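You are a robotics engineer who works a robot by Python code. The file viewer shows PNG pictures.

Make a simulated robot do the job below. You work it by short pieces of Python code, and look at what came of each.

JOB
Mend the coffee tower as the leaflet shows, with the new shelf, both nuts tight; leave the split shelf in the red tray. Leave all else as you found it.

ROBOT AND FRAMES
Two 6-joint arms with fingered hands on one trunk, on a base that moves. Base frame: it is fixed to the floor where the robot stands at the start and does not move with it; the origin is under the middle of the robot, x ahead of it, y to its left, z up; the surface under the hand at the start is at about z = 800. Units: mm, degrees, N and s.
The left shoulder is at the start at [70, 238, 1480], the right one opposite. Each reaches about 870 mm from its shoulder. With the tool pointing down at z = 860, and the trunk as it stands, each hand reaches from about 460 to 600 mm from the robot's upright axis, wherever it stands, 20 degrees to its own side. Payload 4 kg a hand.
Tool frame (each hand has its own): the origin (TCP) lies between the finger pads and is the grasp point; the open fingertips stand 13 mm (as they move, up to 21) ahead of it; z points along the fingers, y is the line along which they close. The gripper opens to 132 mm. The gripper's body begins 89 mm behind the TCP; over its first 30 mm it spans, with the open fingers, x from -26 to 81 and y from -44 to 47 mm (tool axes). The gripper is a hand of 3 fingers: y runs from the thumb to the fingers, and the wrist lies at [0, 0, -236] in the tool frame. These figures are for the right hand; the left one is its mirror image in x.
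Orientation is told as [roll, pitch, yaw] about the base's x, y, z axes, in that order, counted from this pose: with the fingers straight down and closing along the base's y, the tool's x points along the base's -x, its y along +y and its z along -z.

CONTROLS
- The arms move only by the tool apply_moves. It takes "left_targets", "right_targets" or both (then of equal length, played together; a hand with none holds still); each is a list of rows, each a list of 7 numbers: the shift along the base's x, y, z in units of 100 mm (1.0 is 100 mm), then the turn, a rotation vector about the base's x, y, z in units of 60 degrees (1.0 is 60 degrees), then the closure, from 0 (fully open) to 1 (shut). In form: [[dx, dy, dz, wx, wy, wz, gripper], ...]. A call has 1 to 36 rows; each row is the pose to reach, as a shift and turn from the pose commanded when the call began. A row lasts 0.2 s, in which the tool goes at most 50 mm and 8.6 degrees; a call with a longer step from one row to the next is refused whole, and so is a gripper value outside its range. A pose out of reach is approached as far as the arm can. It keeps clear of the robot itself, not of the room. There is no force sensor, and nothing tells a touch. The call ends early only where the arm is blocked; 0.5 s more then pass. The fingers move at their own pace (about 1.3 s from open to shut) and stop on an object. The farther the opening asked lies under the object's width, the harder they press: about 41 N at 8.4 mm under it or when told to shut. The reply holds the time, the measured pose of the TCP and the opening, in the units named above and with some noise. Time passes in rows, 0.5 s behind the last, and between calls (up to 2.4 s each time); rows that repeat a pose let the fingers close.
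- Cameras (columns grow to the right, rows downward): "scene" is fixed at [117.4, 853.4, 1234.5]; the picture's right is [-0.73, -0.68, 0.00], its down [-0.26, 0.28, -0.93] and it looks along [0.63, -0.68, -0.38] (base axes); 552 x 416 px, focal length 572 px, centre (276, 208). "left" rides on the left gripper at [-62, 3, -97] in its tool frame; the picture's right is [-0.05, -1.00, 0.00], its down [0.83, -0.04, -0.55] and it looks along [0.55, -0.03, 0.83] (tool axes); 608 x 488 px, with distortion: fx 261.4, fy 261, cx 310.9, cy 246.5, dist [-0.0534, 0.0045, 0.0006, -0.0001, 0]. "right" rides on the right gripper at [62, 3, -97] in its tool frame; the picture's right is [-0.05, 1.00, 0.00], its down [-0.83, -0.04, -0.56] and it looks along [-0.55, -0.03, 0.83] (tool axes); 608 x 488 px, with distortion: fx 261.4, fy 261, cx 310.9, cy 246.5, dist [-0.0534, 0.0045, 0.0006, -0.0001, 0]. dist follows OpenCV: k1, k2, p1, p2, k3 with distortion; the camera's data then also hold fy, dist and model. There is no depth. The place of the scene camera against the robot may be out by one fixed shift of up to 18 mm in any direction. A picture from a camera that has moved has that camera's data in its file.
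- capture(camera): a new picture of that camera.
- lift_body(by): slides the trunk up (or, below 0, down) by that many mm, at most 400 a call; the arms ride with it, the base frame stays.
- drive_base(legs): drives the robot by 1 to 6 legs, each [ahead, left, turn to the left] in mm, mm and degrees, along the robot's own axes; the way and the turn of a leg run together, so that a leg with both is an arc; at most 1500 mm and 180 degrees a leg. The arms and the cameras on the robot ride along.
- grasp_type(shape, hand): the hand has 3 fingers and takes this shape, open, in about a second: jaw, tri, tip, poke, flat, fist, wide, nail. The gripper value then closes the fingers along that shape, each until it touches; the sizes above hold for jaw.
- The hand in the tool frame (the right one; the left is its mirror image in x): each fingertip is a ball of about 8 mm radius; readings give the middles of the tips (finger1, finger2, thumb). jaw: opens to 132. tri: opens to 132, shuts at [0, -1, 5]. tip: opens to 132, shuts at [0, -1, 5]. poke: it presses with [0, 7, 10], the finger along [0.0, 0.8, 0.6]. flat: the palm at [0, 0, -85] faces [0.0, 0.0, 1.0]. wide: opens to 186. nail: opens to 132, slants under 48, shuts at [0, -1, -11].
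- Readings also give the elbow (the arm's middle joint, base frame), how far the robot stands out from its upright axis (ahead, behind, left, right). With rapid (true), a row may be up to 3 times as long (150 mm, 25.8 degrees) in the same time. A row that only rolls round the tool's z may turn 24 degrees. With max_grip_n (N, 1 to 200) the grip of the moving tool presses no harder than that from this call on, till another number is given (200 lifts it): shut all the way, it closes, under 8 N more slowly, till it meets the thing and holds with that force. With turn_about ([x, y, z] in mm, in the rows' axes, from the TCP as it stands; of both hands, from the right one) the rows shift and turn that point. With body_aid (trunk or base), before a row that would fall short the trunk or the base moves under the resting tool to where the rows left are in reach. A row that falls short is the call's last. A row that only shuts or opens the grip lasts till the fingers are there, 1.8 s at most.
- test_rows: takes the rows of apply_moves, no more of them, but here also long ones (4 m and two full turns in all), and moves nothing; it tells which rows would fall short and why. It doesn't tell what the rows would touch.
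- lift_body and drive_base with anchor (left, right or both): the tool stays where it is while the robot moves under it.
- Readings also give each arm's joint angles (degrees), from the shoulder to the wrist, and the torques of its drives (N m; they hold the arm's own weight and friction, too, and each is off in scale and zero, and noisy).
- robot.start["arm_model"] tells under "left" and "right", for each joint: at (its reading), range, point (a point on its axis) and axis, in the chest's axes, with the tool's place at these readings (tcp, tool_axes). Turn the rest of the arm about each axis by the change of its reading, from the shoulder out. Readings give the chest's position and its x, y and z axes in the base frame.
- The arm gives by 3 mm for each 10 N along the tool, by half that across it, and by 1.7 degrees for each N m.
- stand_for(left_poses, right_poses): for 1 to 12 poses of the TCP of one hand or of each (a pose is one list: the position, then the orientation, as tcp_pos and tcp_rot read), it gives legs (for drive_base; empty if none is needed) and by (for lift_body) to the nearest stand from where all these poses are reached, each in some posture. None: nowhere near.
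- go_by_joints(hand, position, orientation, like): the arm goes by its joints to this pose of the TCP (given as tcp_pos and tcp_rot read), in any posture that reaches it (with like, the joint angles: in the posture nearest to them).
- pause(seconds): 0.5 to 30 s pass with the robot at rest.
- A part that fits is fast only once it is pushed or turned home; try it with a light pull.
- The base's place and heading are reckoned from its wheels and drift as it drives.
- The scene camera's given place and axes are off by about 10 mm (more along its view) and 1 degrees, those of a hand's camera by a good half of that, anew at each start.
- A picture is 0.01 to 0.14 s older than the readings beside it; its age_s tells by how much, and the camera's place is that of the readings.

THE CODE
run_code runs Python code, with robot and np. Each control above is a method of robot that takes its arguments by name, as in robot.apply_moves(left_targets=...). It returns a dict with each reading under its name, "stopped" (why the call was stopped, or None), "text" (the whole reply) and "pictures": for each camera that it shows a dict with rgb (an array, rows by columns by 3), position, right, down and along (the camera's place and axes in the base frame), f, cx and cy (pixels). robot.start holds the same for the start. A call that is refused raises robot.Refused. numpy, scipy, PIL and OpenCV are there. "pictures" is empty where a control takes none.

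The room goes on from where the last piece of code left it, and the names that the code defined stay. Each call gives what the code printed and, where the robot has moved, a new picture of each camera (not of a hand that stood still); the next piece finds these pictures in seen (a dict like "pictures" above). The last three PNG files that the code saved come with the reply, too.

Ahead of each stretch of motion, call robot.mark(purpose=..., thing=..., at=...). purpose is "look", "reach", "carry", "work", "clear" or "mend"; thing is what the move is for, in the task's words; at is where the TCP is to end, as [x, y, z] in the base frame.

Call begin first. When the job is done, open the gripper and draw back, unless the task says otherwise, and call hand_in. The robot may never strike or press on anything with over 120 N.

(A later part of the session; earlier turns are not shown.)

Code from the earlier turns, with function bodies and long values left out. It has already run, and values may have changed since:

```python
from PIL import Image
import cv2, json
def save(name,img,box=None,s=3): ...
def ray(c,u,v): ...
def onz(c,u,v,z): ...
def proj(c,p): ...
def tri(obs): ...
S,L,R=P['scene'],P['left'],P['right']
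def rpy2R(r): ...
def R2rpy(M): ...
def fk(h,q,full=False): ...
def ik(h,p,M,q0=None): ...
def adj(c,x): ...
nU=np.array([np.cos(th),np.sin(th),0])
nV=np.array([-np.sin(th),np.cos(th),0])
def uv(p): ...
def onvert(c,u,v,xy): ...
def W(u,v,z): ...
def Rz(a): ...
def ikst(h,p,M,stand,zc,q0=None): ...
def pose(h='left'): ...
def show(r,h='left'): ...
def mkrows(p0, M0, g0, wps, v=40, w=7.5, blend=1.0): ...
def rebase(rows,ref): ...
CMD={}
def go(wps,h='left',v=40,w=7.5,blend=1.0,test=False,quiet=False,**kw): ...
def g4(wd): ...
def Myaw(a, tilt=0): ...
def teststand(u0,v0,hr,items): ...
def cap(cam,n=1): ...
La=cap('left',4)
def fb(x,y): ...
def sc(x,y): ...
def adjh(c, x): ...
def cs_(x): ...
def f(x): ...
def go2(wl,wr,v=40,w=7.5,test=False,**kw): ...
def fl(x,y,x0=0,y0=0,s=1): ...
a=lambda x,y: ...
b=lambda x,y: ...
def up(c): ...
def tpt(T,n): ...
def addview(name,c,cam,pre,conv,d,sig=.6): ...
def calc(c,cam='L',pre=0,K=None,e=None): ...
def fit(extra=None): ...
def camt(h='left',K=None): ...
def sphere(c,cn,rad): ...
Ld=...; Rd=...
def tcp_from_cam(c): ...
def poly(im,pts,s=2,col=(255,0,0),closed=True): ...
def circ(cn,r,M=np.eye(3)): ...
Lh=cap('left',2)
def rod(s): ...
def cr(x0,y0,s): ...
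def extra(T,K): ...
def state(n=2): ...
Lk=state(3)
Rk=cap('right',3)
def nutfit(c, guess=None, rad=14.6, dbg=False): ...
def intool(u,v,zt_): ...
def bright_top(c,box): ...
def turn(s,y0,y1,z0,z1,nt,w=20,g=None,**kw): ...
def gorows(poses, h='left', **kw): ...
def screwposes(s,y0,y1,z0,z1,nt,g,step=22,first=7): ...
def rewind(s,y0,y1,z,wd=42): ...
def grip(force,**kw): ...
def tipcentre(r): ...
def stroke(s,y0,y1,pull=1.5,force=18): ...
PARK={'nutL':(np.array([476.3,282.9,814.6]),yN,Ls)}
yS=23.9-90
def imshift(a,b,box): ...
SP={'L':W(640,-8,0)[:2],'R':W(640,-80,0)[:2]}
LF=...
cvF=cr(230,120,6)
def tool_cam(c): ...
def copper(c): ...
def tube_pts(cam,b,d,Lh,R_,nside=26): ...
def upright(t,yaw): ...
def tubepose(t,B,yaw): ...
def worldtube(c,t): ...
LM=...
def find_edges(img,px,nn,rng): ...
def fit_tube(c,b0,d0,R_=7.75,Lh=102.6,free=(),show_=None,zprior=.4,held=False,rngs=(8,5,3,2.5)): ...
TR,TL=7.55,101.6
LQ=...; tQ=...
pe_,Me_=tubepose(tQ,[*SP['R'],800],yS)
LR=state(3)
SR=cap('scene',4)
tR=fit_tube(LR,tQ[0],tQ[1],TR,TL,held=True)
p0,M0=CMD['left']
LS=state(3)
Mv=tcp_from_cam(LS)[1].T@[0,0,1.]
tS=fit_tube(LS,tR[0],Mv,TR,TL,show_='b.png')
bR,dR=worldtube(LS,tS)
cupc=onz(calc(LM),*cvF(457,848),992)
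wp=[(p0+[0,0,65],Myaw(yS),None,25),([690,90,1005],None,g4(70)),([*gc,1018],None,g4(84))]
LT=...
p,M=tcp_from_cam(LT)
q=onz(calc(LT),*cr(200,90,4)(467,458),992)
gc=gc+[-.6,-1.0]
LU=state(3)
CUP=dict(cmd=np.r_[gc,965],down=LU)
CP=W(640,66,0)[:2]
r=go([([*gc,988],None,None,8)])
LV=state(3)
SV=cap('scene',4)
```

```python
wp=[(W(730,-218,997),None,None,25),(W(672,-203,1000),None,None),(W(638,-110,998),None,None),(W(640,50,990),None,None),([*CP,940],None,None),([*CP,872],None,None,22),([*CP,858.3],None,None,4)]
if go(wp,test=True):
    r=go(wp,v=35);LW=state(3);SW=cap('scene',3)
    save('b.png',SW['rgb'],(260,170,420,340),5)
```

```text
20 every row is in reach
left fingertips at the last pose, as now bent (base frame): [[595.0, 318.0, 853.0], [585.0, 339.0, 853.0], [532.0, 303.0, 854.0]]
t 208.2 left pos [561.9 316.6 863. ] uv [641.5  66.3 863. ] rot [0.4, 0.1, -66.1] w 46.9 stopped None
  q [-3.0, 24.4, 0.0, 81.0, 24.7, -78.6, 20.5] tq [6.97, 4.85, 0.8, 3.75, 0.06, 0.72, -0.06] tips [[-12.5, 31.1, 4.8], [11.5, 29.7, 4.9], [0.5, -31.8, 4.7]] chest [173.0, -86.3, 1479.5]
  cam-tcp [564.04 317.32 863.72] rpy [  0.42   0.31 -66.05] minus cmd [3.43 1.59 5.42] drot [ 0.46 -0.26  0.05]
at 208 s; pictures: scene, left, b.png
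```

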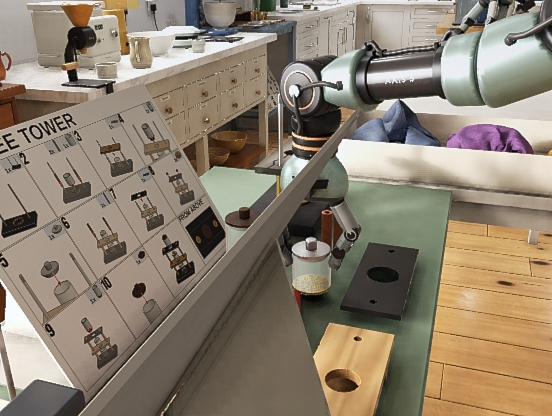

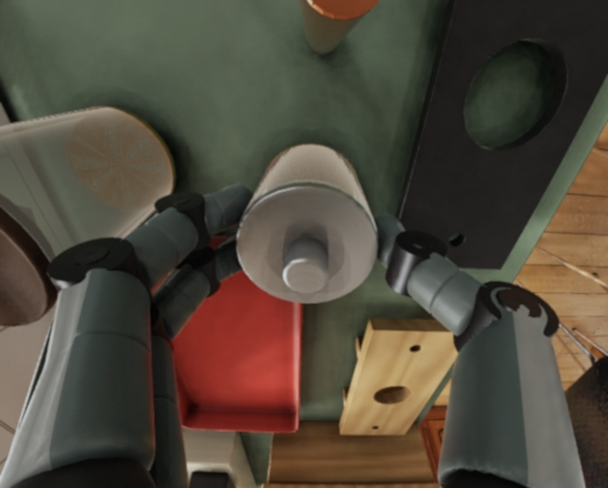

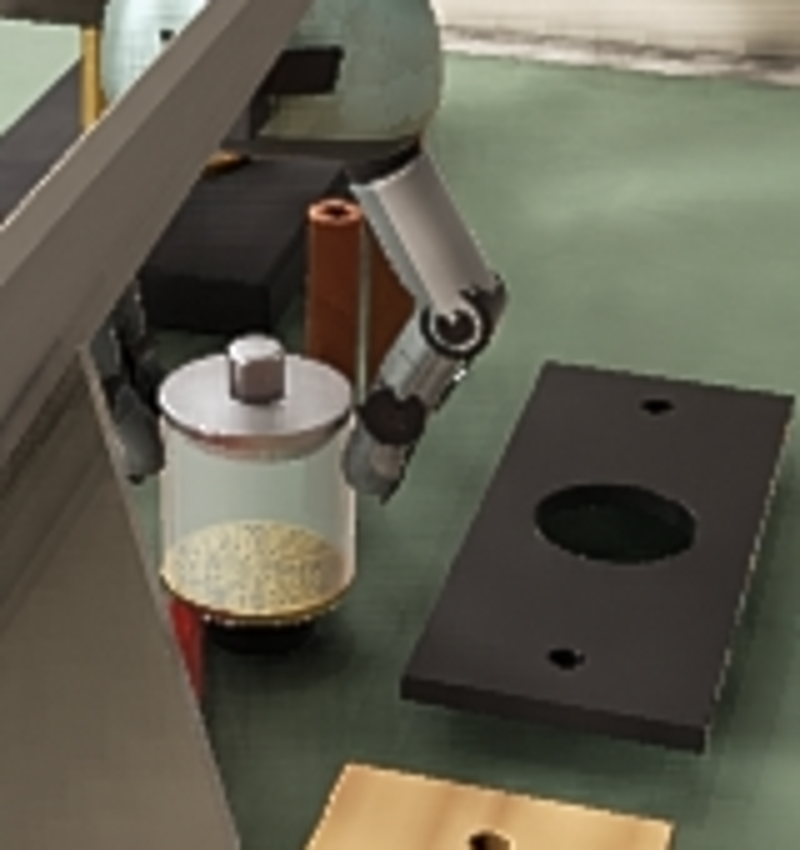

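```python
def ontoolplane(c,px,p,M):
    o,d=ray(c,*px);o=M.T@(o-p);d=M.T@d;t=(0-o[1])/d[1];return o+t*d,d
p,M=tcp_from_cam(Ld);cR=calc(Rd,'R')
for n,x in [('cam low',(8,178)),('cam top',(8,90)),('cam in',(60,140)),('box low',(416,192)),('box top',(400,68)),('body',(388,198)),('bodyL',(200,240)),('bodyL2',(152,60)),('bodyR2',(340,0)),('cable',(35,15))]:
    print(n,*ontoolplane(cR,fl(*x,130,0,5),p,M))
def drawtool(c,p,M,pts,box,s,flip,name):
    im=cv2.resize(c['rgb'],None,fx=s,fy=s,interpolation=cv2.INTER_CUBIC)
    for a,b in pts:
        q=proj(c,[p+M@a,p+M@b]);poly(im,q,s,(0,255,255),False)
    x0,y0,x1,y1=box;im=im[y0*s:y1*s,x0*s:x1*s]
    Image.fromarray(im[::-1,::-1] if flip else im).save(name)
grid=[([x,0,-80],[x,0,-135]) for x in(-95,-81,-62,0,26,45,60)]+[([-95,0,z],[60,0,z]) for z in(-89,-127)]+[([-12,58,5],[12,58,5])]
drawtool(cR,p,M,grid,(340,360,500,488),8,True,'a.png')
p,M=tcp_from_cam(Lh);Sh=seen['scene']
p,M=tcp_from_cam(Lk);cR=calc(Rk,'R');drawtool(cR,p,M,grid,(340,310,520,470),7,True,'b.png')
```

```text
cam low [ -68.6    0.  -106.7] [ 0.1 -1.  -0.1]
cam top [ -63.2    0.  -126.5] [ 0.2 -1.  -0.2]
cam in [ -53.2    0.  -115.7] [ 0.2 -1.  -0.2]
box low [  46.2    0.  -106. ] [ 0.4 -0.9 -0.1]
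box top [  46.7    0.  -137.3] [ 0.4 -0.9 -0.2]
body [  37.     0.  -104.1] [ 0.3 -0.9 -0.1]
bodyL [-21.5   0.  -92.5] [ 0.2 -1.  -0.1]
bodyL2 [ -24.6    0.  -134.9] [ 0.2 -1.  -0.2]
bodyR2 [  31.4    0.  -152.5] [ 0.3 -0.9 -0.2]
cable [ -52.2    0.  -143.3] [ 0.2 -1.  -0.2]
at 208 s; pictures: a.png, b.png
```

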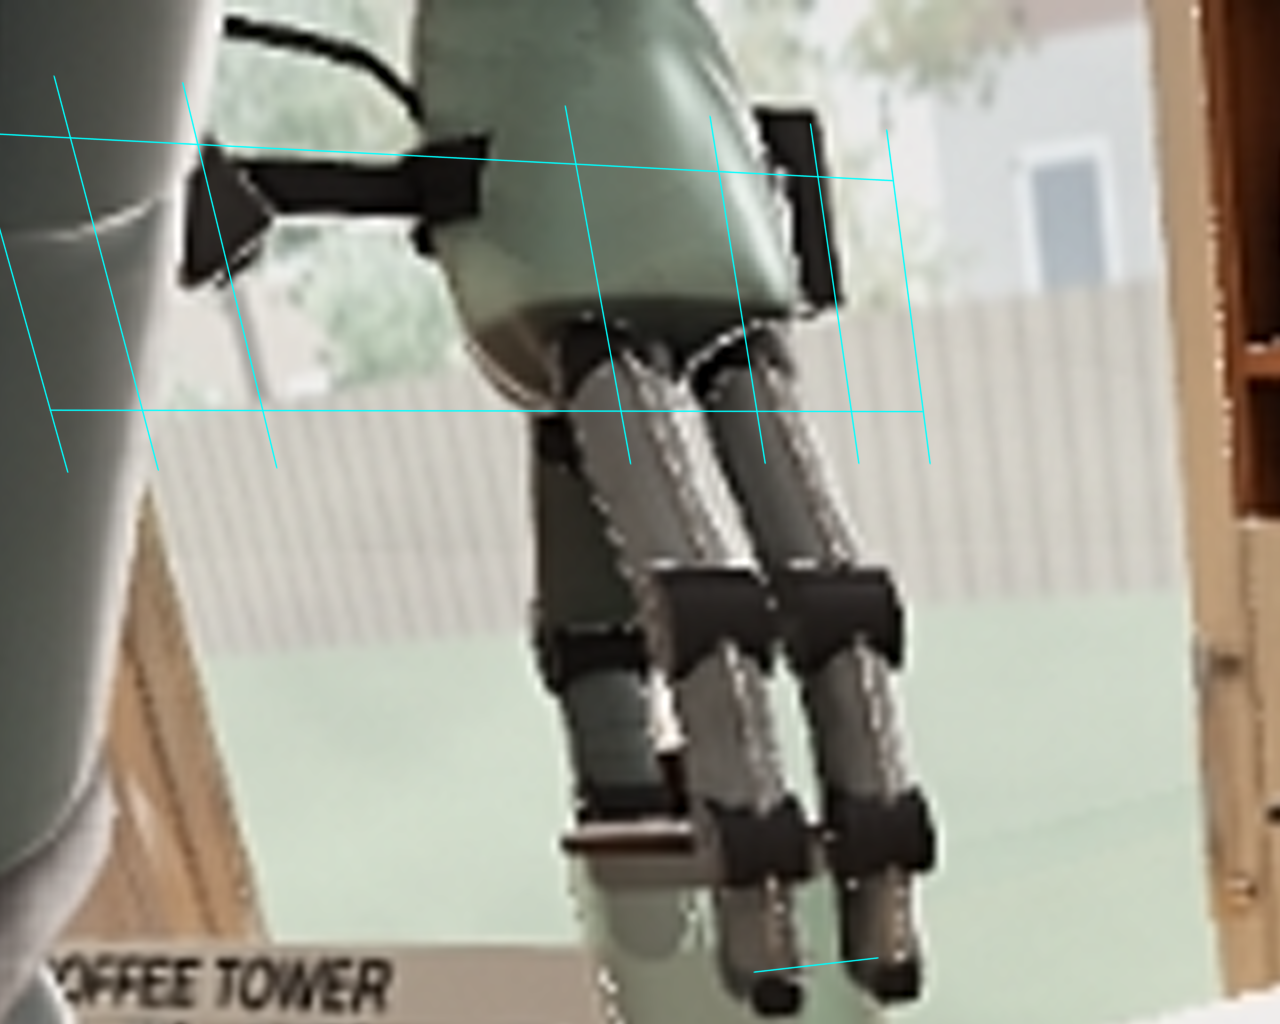

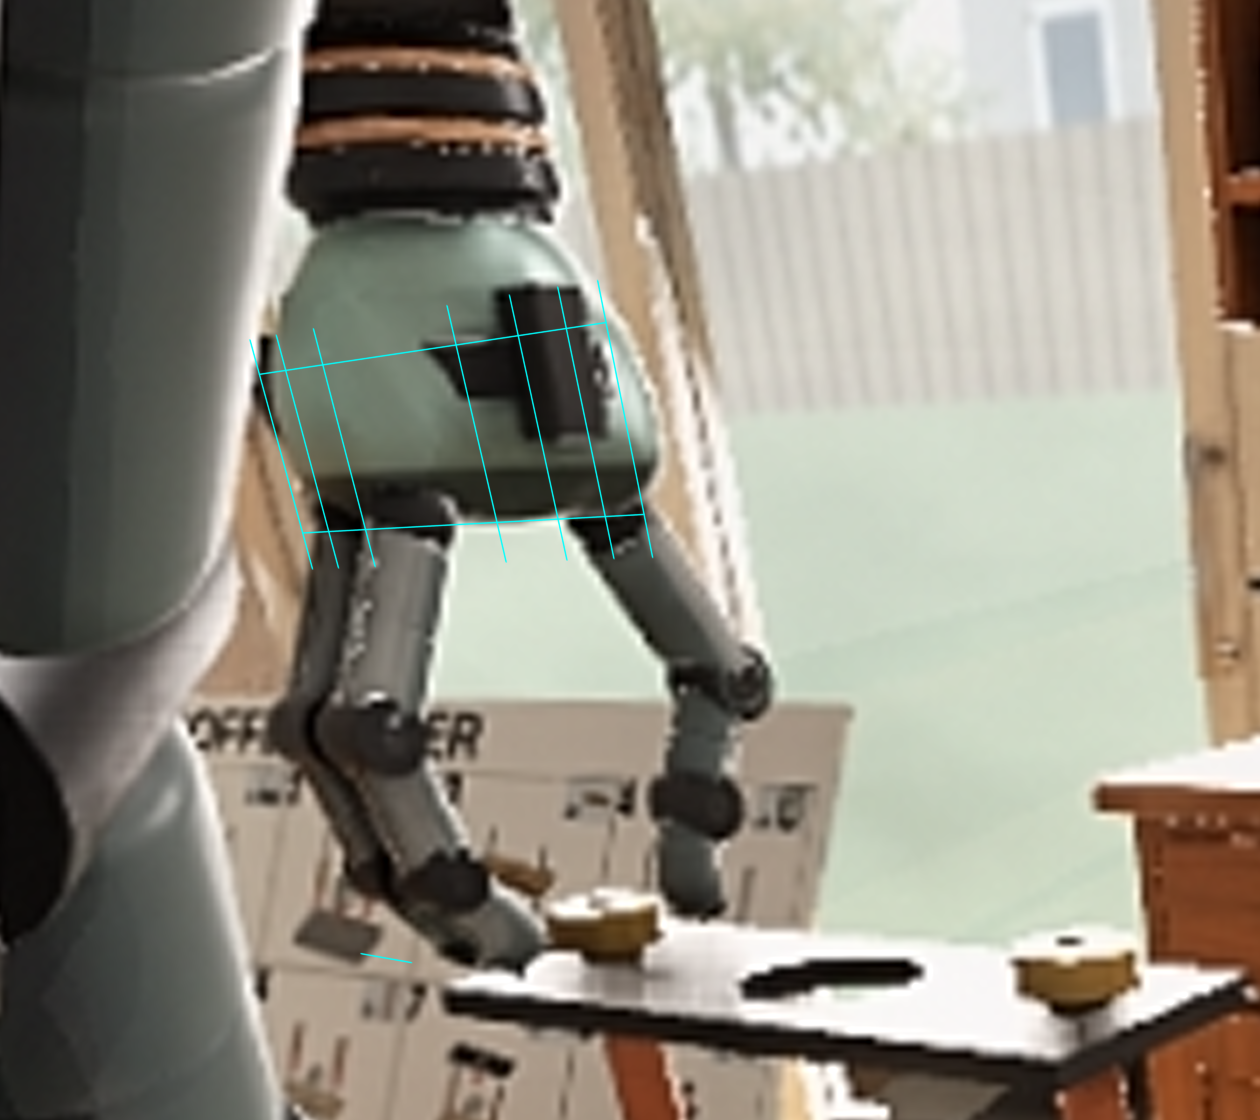

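```python
robot.mark(purpose='clear',thing='grounds cup',at=[*CP,945])
r=gorows([(np.r_[CP+[1.5,.5],862.6],Myaw(yS),1.0),(np.r_[CP+[1.5,.5],862.8],Myaw(yS),g4(54)),(np.r_[CP+[1.5,.5],863],Myaw(yS),g4(68))]);LX=state(2)
PARK['cup']=(CMD['left'][0].copy(),yS,LX)
gs=np.array([786.2,99.7])+22*nV[:2]+[-.3,-.8]
wp=[(np.r_[CP,948],None,None,25),(W(640,-90,990),None,None),(W(675,-200,990),None,g4(85)),([*gs,975],None,g4(102))]
if go(wp+[([*gs,914],None,None),([*gs,1062],None,None)],test=True):
    robot.mark(purpose='reach',thing='split shelf',at=[*gs,914])
    r=go(wp);LY=state(3);SY=cap('scene',3);RY=cap('right',3)
    save('a.png',LY['rgb'],(180,0,460,488),3)
    save('b.png',up(RY),(120,50,300,260),6)
```

```text
cam-tcp [563.55 317.45 863.01] rpy [  0.24   0.21 -66.08] minus cmd [1.45 1.22 0.01] drot [ 0.29 -0.14  0.02]
20 every row is in reach
left fingertips at the last pose, as now bent (base frame): [[820.0, 125.0, 1057.0], [811.0, 147.0, 1057.0], [738.0, 101.0, 1058.0]]
t 213.2 left pos [778.7 118.2 974.2] uv [ 761.2 -202.1  974.2] rot [0.2, 0.2, -66.0] w 98.1 stopped None
  q [37.4, -3.4, 0.0, 52.3, -2.9, -89.6, 26.3] tq [17.16, -0.51, 0.93, 6.61, 0.08, 0.05, 0.03] tips [[-12.4, 58.4, 5.1], [12.8, 58.9, 5.1], [0.5, -59.7, 4.3]] chest [176.9, -85.1, 1481.1]
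  cam-tcp [778.19 119.   974.15] rpy [  0.15   0.33 -65.94] minus cmd [ 1.07 -0.08 -0.85] drot [ 0.36 -0.01  0.16]
at 213 s; pictures: scene, left, a.png, b.png
```

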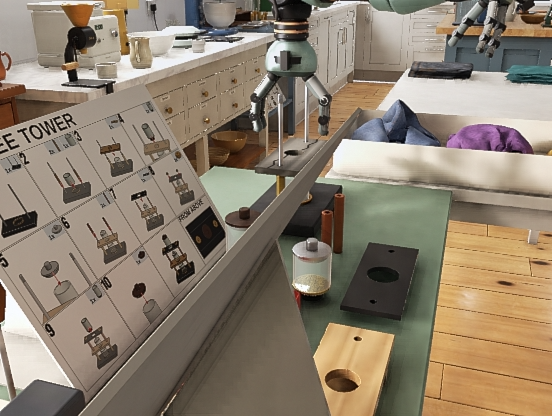

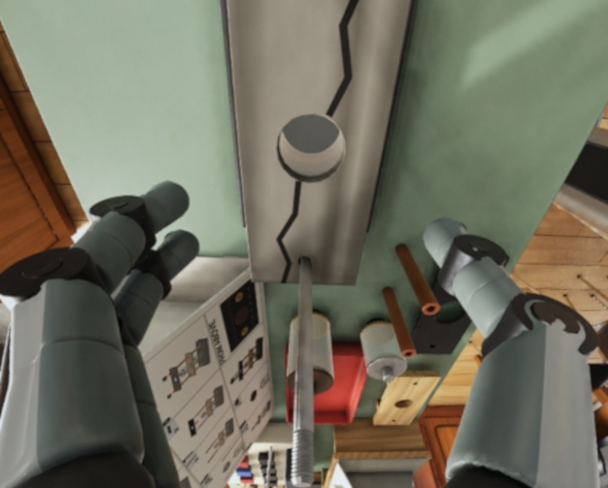

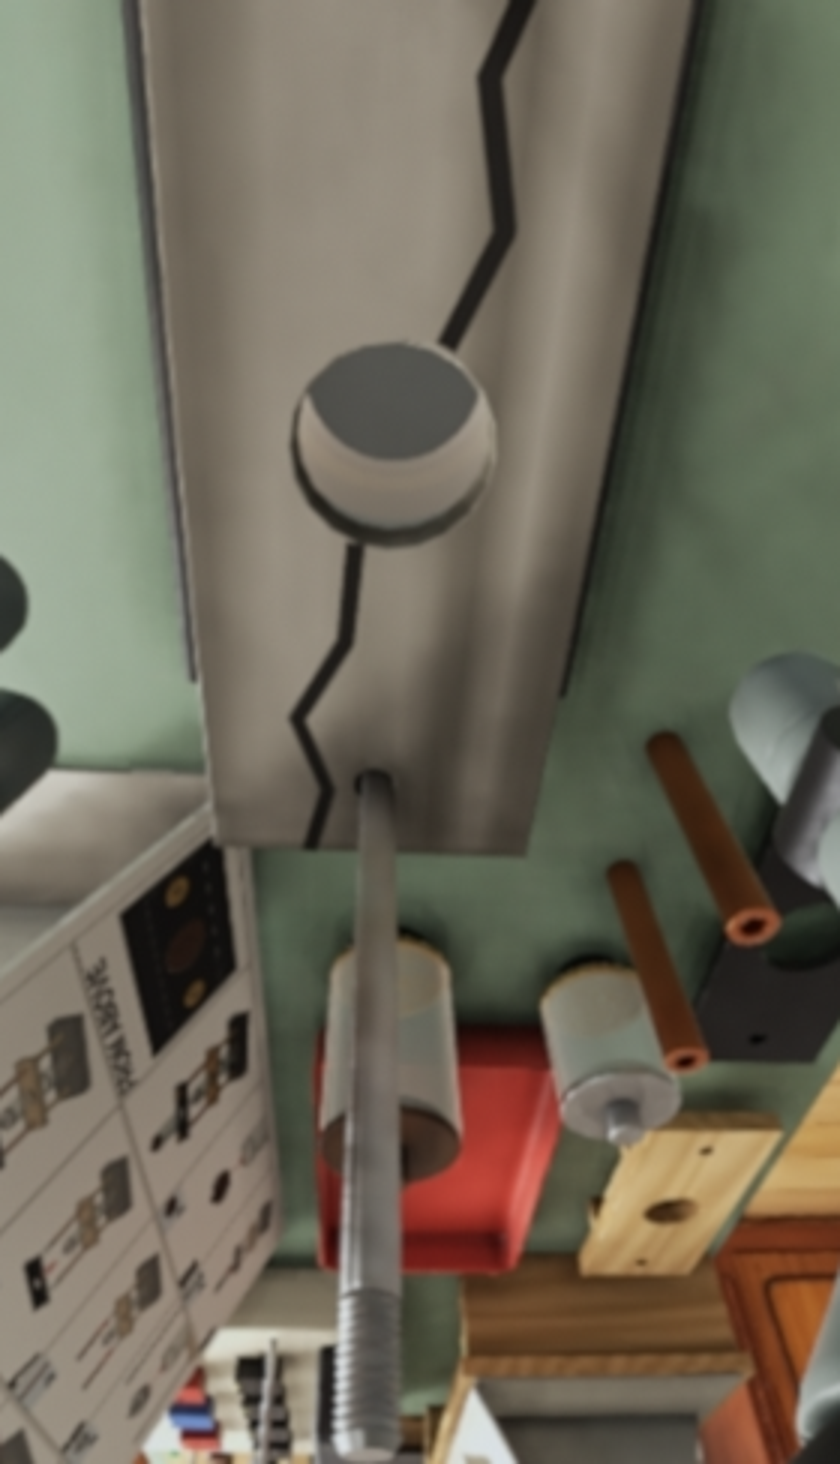

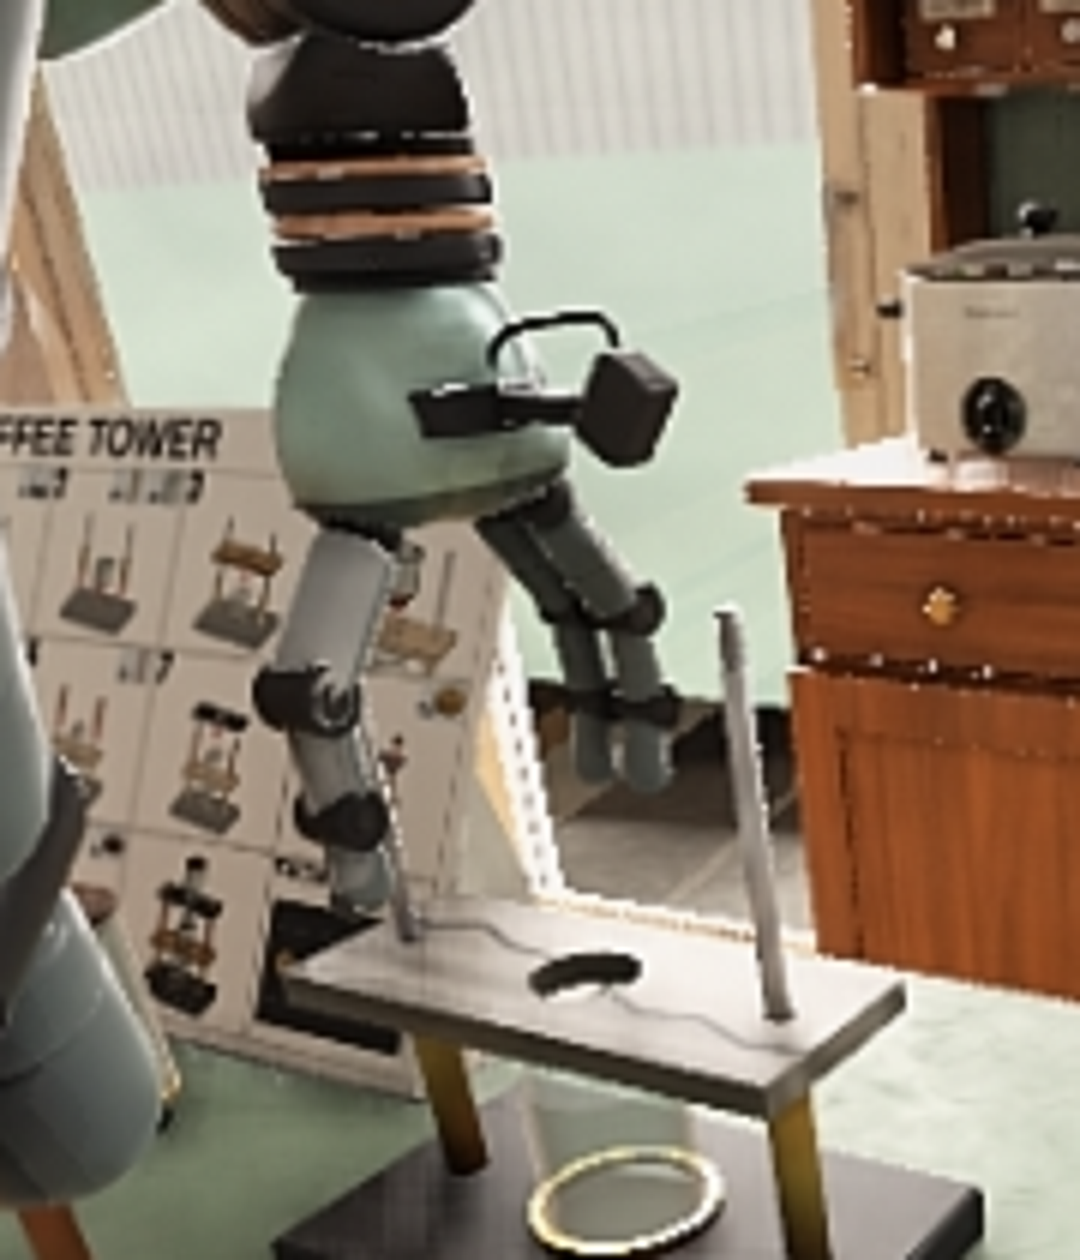

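```python
p,M=tcp_from_cam(LY);c=calc(LY)
for n,x in [('hole',(394,444)),('FL',(216,845)),('NL',(527,856)),('F0',(140,0)),('N0',(695,0)),('hl',(292,447)),('hr',(497,440))]:
    q=onz(c,*cr(180,0,3)(*x),916);print(n,q,M.T@(q-p))
r=go([([*gs,915.5],None,g4(96),18)],quiet=True)
r=go([(None,None,g4(86)),(None,None,1.0)],max_grip_n=28,blend=.5);LZ=state(3);SZ=cap('scene',3);RZ=cap('right',3)
save('a.png',LZ['rgb'],(130,0,500,488),2.5)
save('b.png',up(RZ),(120,90,300,270),6)
save('c.png',SZ['rgb'],(235,70,355,200),7)
```

```text
hole [787.6  99.1 916. ] [-22.4   0.3  58. ]
FL [783.  208.3 916. ] [79.2 40.6 58.7]
NL [709.7 175.3 916. ] [ 79.  -39.7  58.5]
F0 [849.9  58.7 916. ] [-84.7  40.7  57.8]
N0 [777.8  21.5 916. ] [-89.2 -40.2  57.5]
hl [804.3 108.1 916. ] [-20.9  19.2  58.1]
hr [770.9  89.7 916. ] [-24.1 -18.7  58. ]
t 217.3 left pos [778.7 119.3 915. ] uv [ 761.7 -201.1  915. ] rot [0.2, 0.2, -66.1] w 73.5 stopped None
  q [41.5, -2.9, 0.0, 34.1, -2.4, -75.5, 26.7] tq [17.69, -0.52, 0.96, 6.63, 0.14, 0.02, 0.02] tips [[-11.8, 45.0, 5.4], [12.1, 44.8, 5.8], [0.1, -44.5, 3.6]] chest [177.2, -84.9, 1481.1]
  cam-tcp [778.36 120.61 914.75] rpy [  0.12   0.23 -66.1 ] minus cmd [ 1.24  1.53 -0.75] drot [ 0.26 -0.01 -0.  ]
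at 217 s; pictures: scene, left, a.png, b.png, c.png
```

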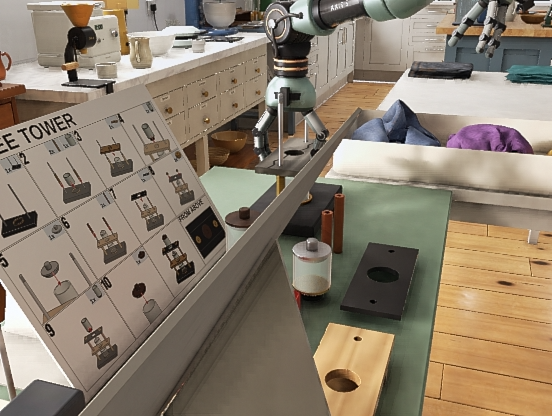

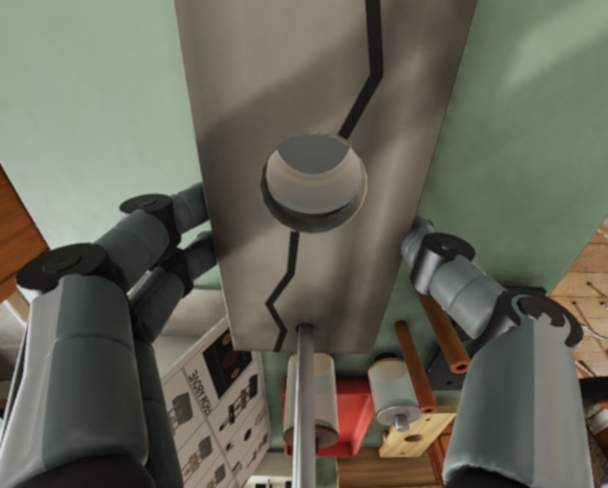

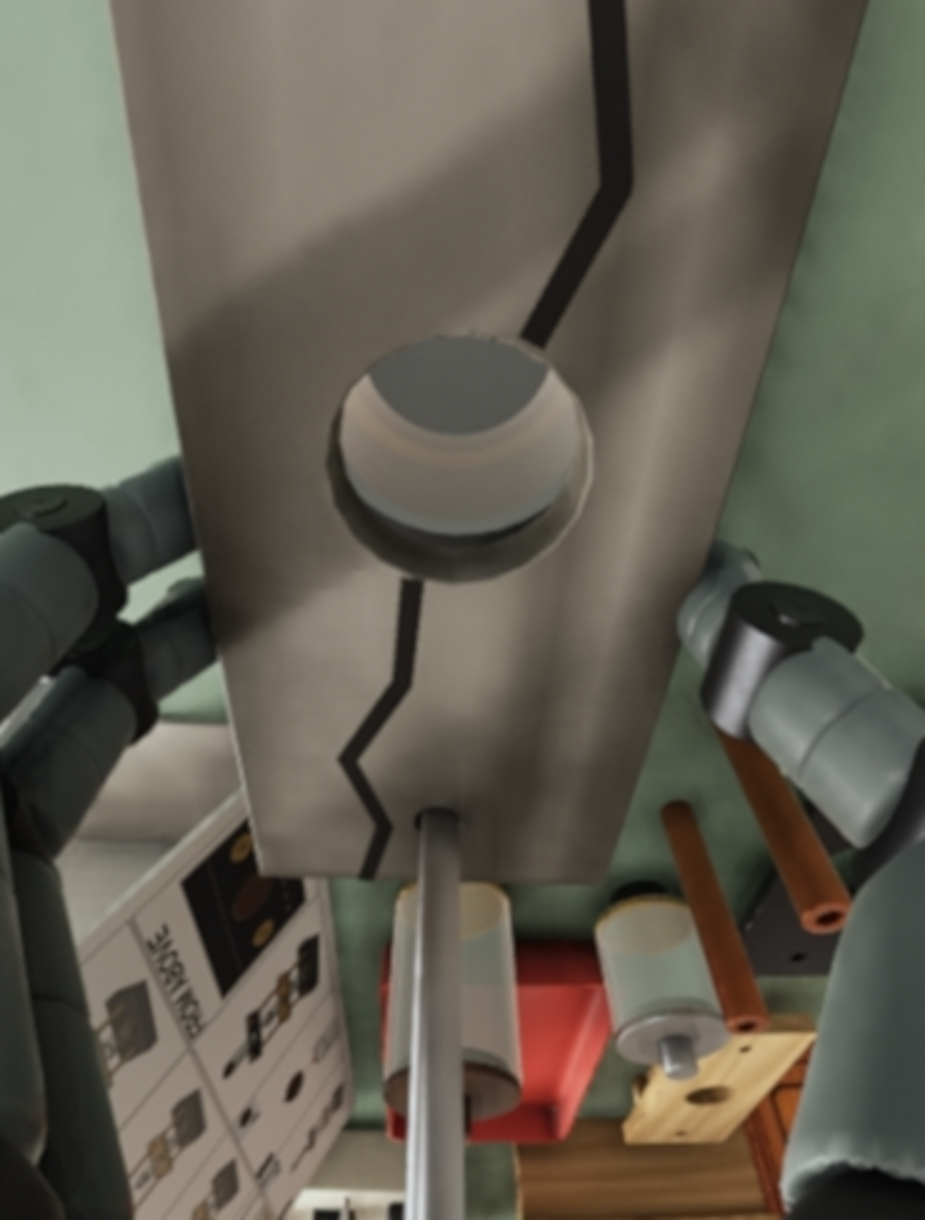

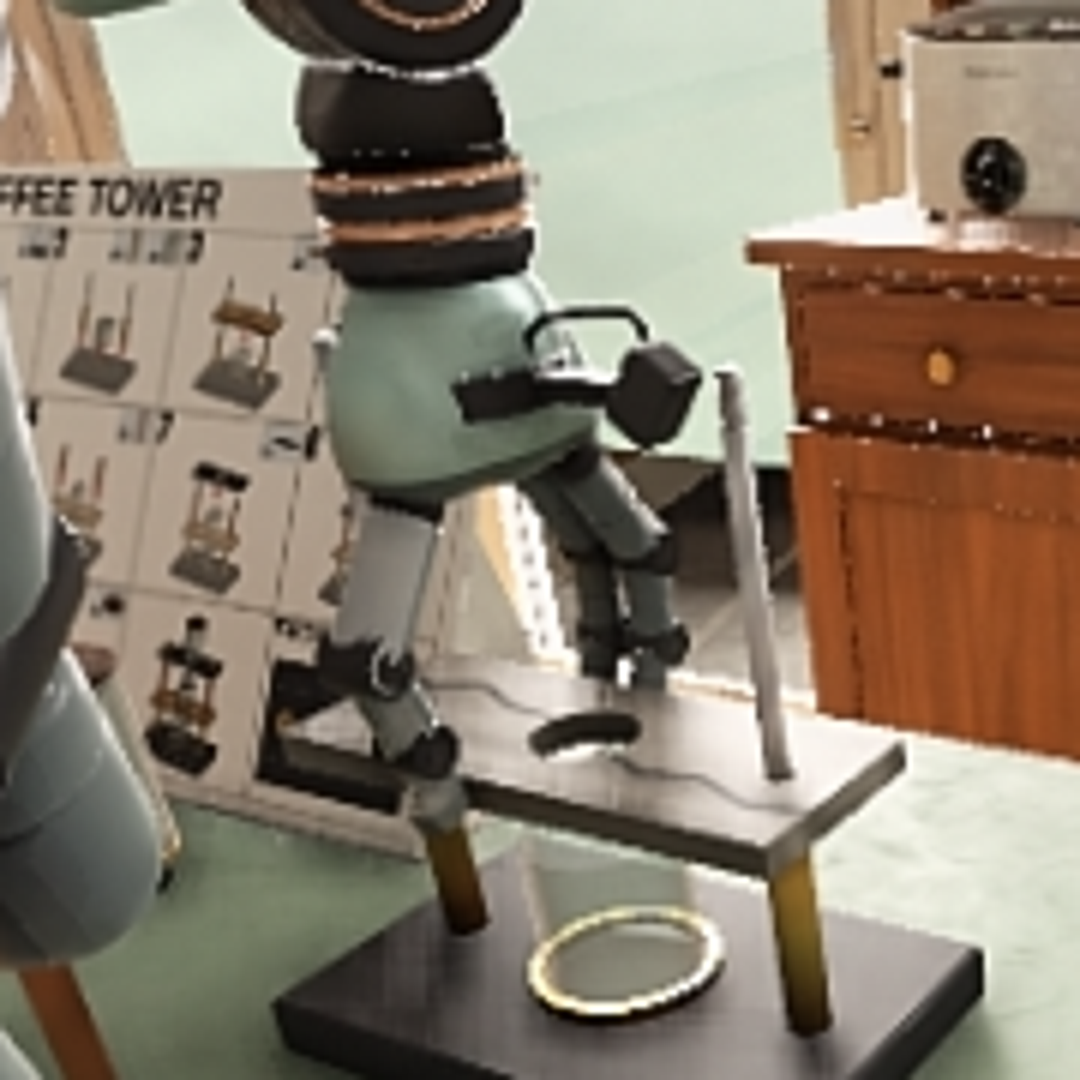

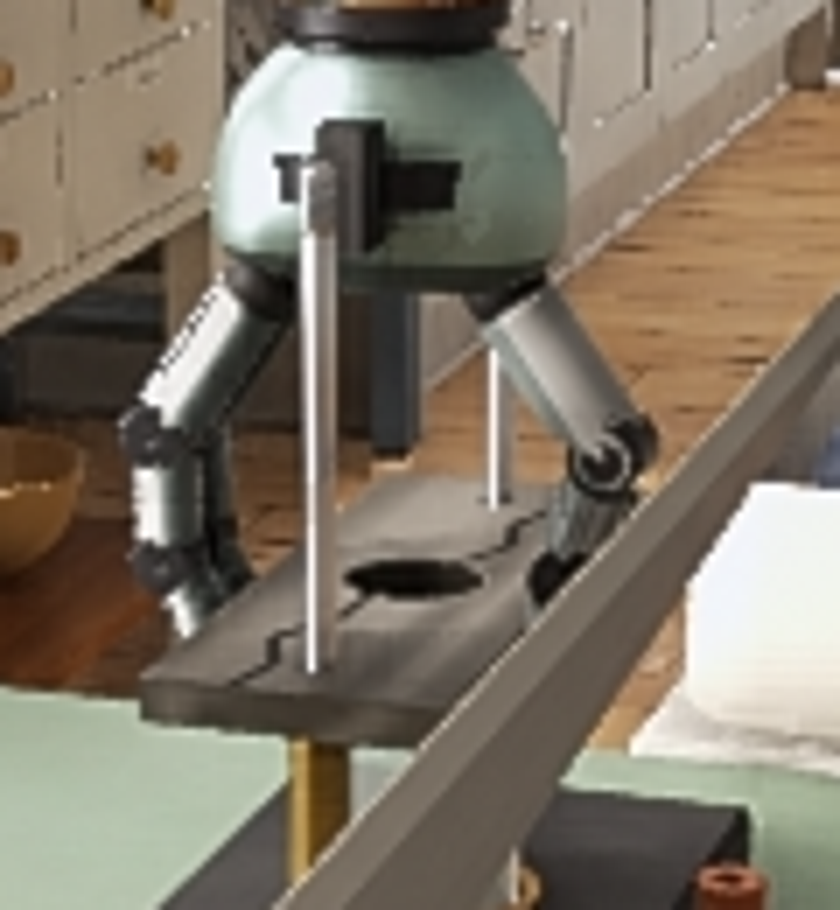

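```python
TRAY=W(712,236,0)[:2]
robot.mark(purpose='carry',thing='split shelf',at=[*(TRAY+22*nV[:2]),820])
r=go([([*gs,975],None,None,14)]);L2=state(2)
if r['left_joint torques'][3]<8.3:
    r=go([([*gs,1057],None,None,16)]);L3=state(3);S3=cap('scene',4);R3=cap('right',4)
    SHELF=dict(cmd=np.r_[gs,915.5],down=LZ,up=L3,S=S3,R=R3)
    save('a.png',L3['rgb'],(130,0,500,488),2.5)
    save('b.png',up(R3),(120,70,300,220),6)
    save('c.png',S3['rgb'],(235,30,355,190),7)
```

```text
t 219.1 left pos [777.9 119.2 975.7] uv [ 760.9 -200.9  975.7] rot [0.3, 0.2, -66.0] w 73.5 stopped None
  q [36.8, -3.3, 0.0, 53.6, -2.9, -90.2, 26.2] tq [16.63, -1.01, 0.92, 6.99, 0.09, -0.04, -0.01] tips [[-11.8, 45.0, 5.4], [12.1, 44.8, 5.8], [0.1, -44.5, 3.6]] chest [177.3, -84.9, 1481.1]
  cam-tcp [778.73 120.37 975.78] rpy [  0.23   0.36 -66.08] minus cmd [1.61 1.29 0.78] drot [ 0.42 -0.07  0.02]
t 221.0 left pos [ 779.2  119.6 1057.3] uv [ 762.3 -201.  1057.3] rot [0.3, 0.2, -66.0] w 73.5 stopped None
  q [37.5, -3.8, 0.0, 67.2, -3.4, -104.6, 25.7] tq [16.97, -0.96, 0.81, 7.2, 0.04, -0.04, -0.02] tips [[-11.8, 45.0, 5.4], [12.1, 44.8, 5.8], [0.1, -44.5, 3.6]] chest [177.3, -84.9, 1481.1]
  cam-tcp [ 776.96  119.49 1058.09] rpy [  0.23   0.28 -65.96] minus cmd [-0.16  0.41  1.09] drot [ 0.35 -0.09  0.14]
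at 221 s; pictures: scene, left, a.png, b.png, c.png
```

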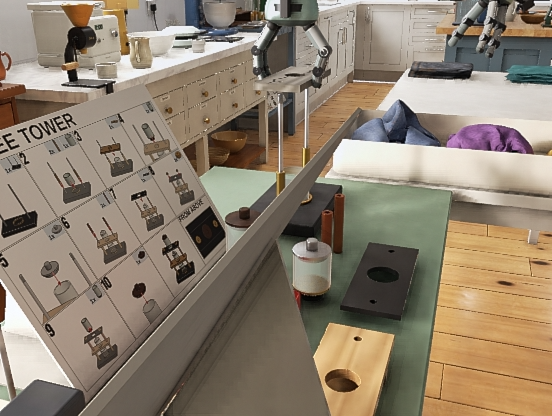

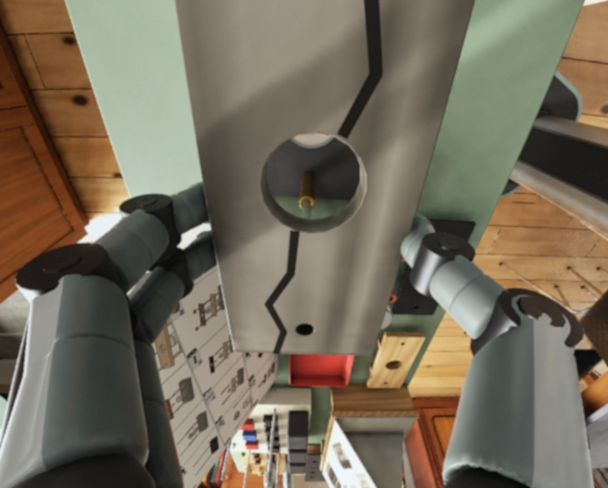

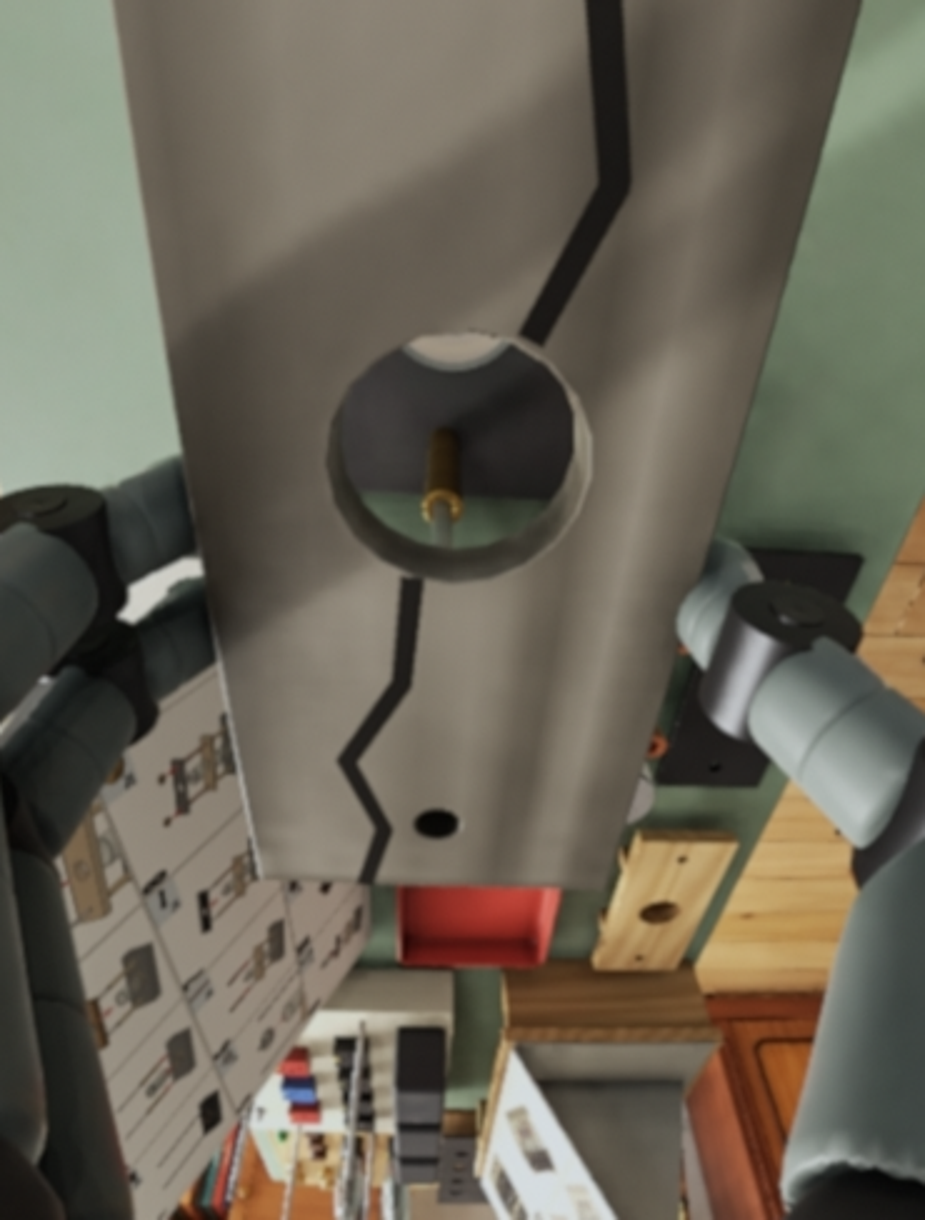

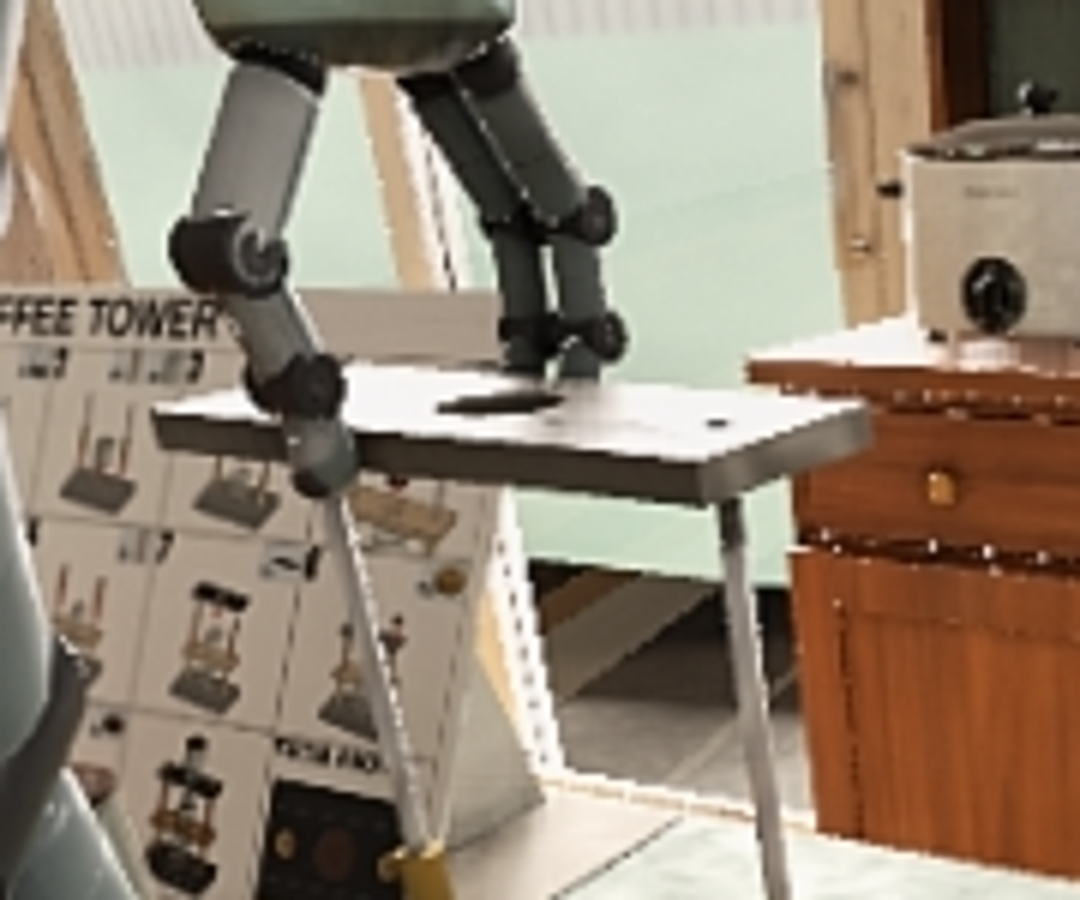

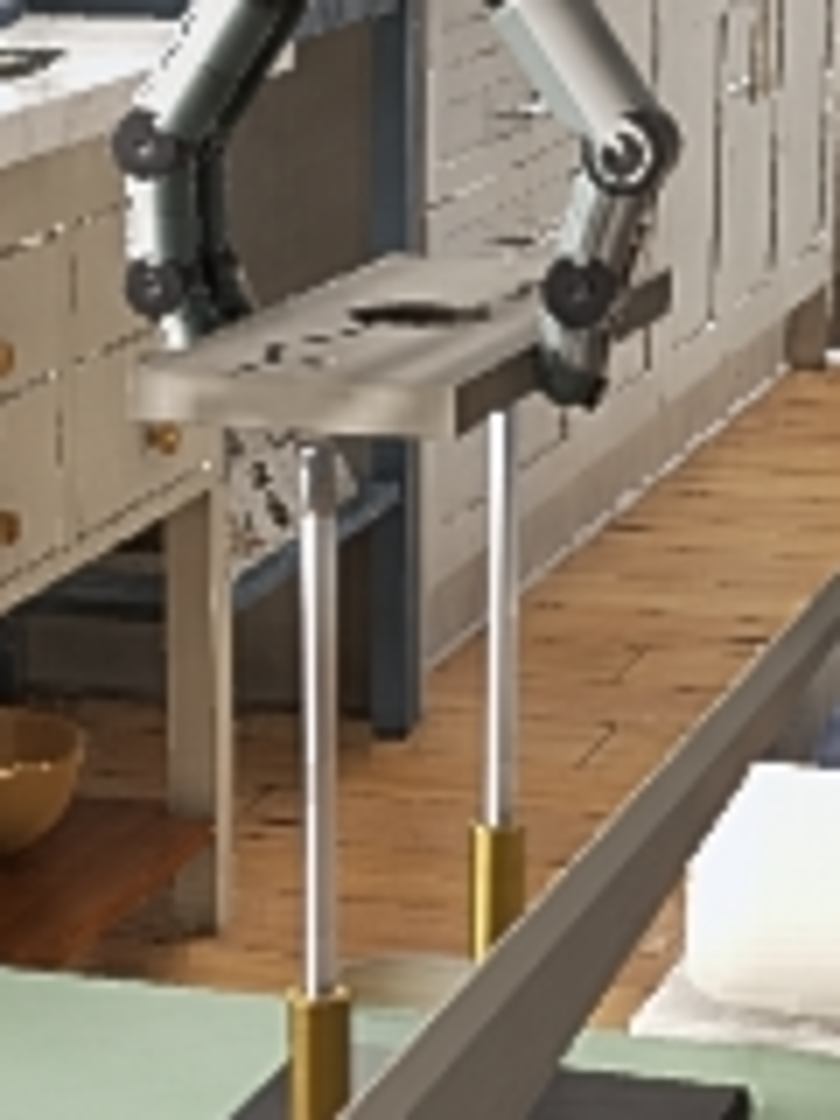

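```python
cLa=calc(La,'L',1);cL=calc(L,'L',1)
for n,a_,b_ in [('FR',(772,568),(200,16)),('NR',(688,783),(266,148)),('FL',(447,472),(21,128))]:
    q,e=tri([(cLa,*fb(*a_)),(cL,*b_)]);print(n,uv(q),e)
for n,a_ in [('FR',(775,565)),('NR',(690,788)),('FL',(443,468)),('NL',(302,608))]: print(n,uv(onz(cLa,*fb(*a_),826)))
for n,a_ in [('FR',(750,592)),('FL',(452,500)),('NL',(335,618))]: print('floor',n,uv(onz(cLa,*fb(*a_),802)))
save('a.png',LF['rgb'],(270,240,450,420),7)
save('b.png',LX['rgb'],(160,270,480,488),4.5)
save('c.png',up(La),(0,200,330,488),4.5)
```

```text
FR [776.1 113.2 833.7] [0.5, 0.5]
NR [644.5 109.5 818.9] [1.7, 1.7]
FL [775.9 371.3 820.4] [0.3, 0.3]
FR [784.8 114.7 826. ]
NR [640.4 104.3 826. ]
FL [774. 371. 826.]
NL [641.3 366.9 826. ]
floor FR [775.7 127.7 802. ]
floor FL [766.1 365.1 802. ]
floor NL [652.  364.8 802. ]
at 221 s; pictures: a.png, b.png, c.png
```

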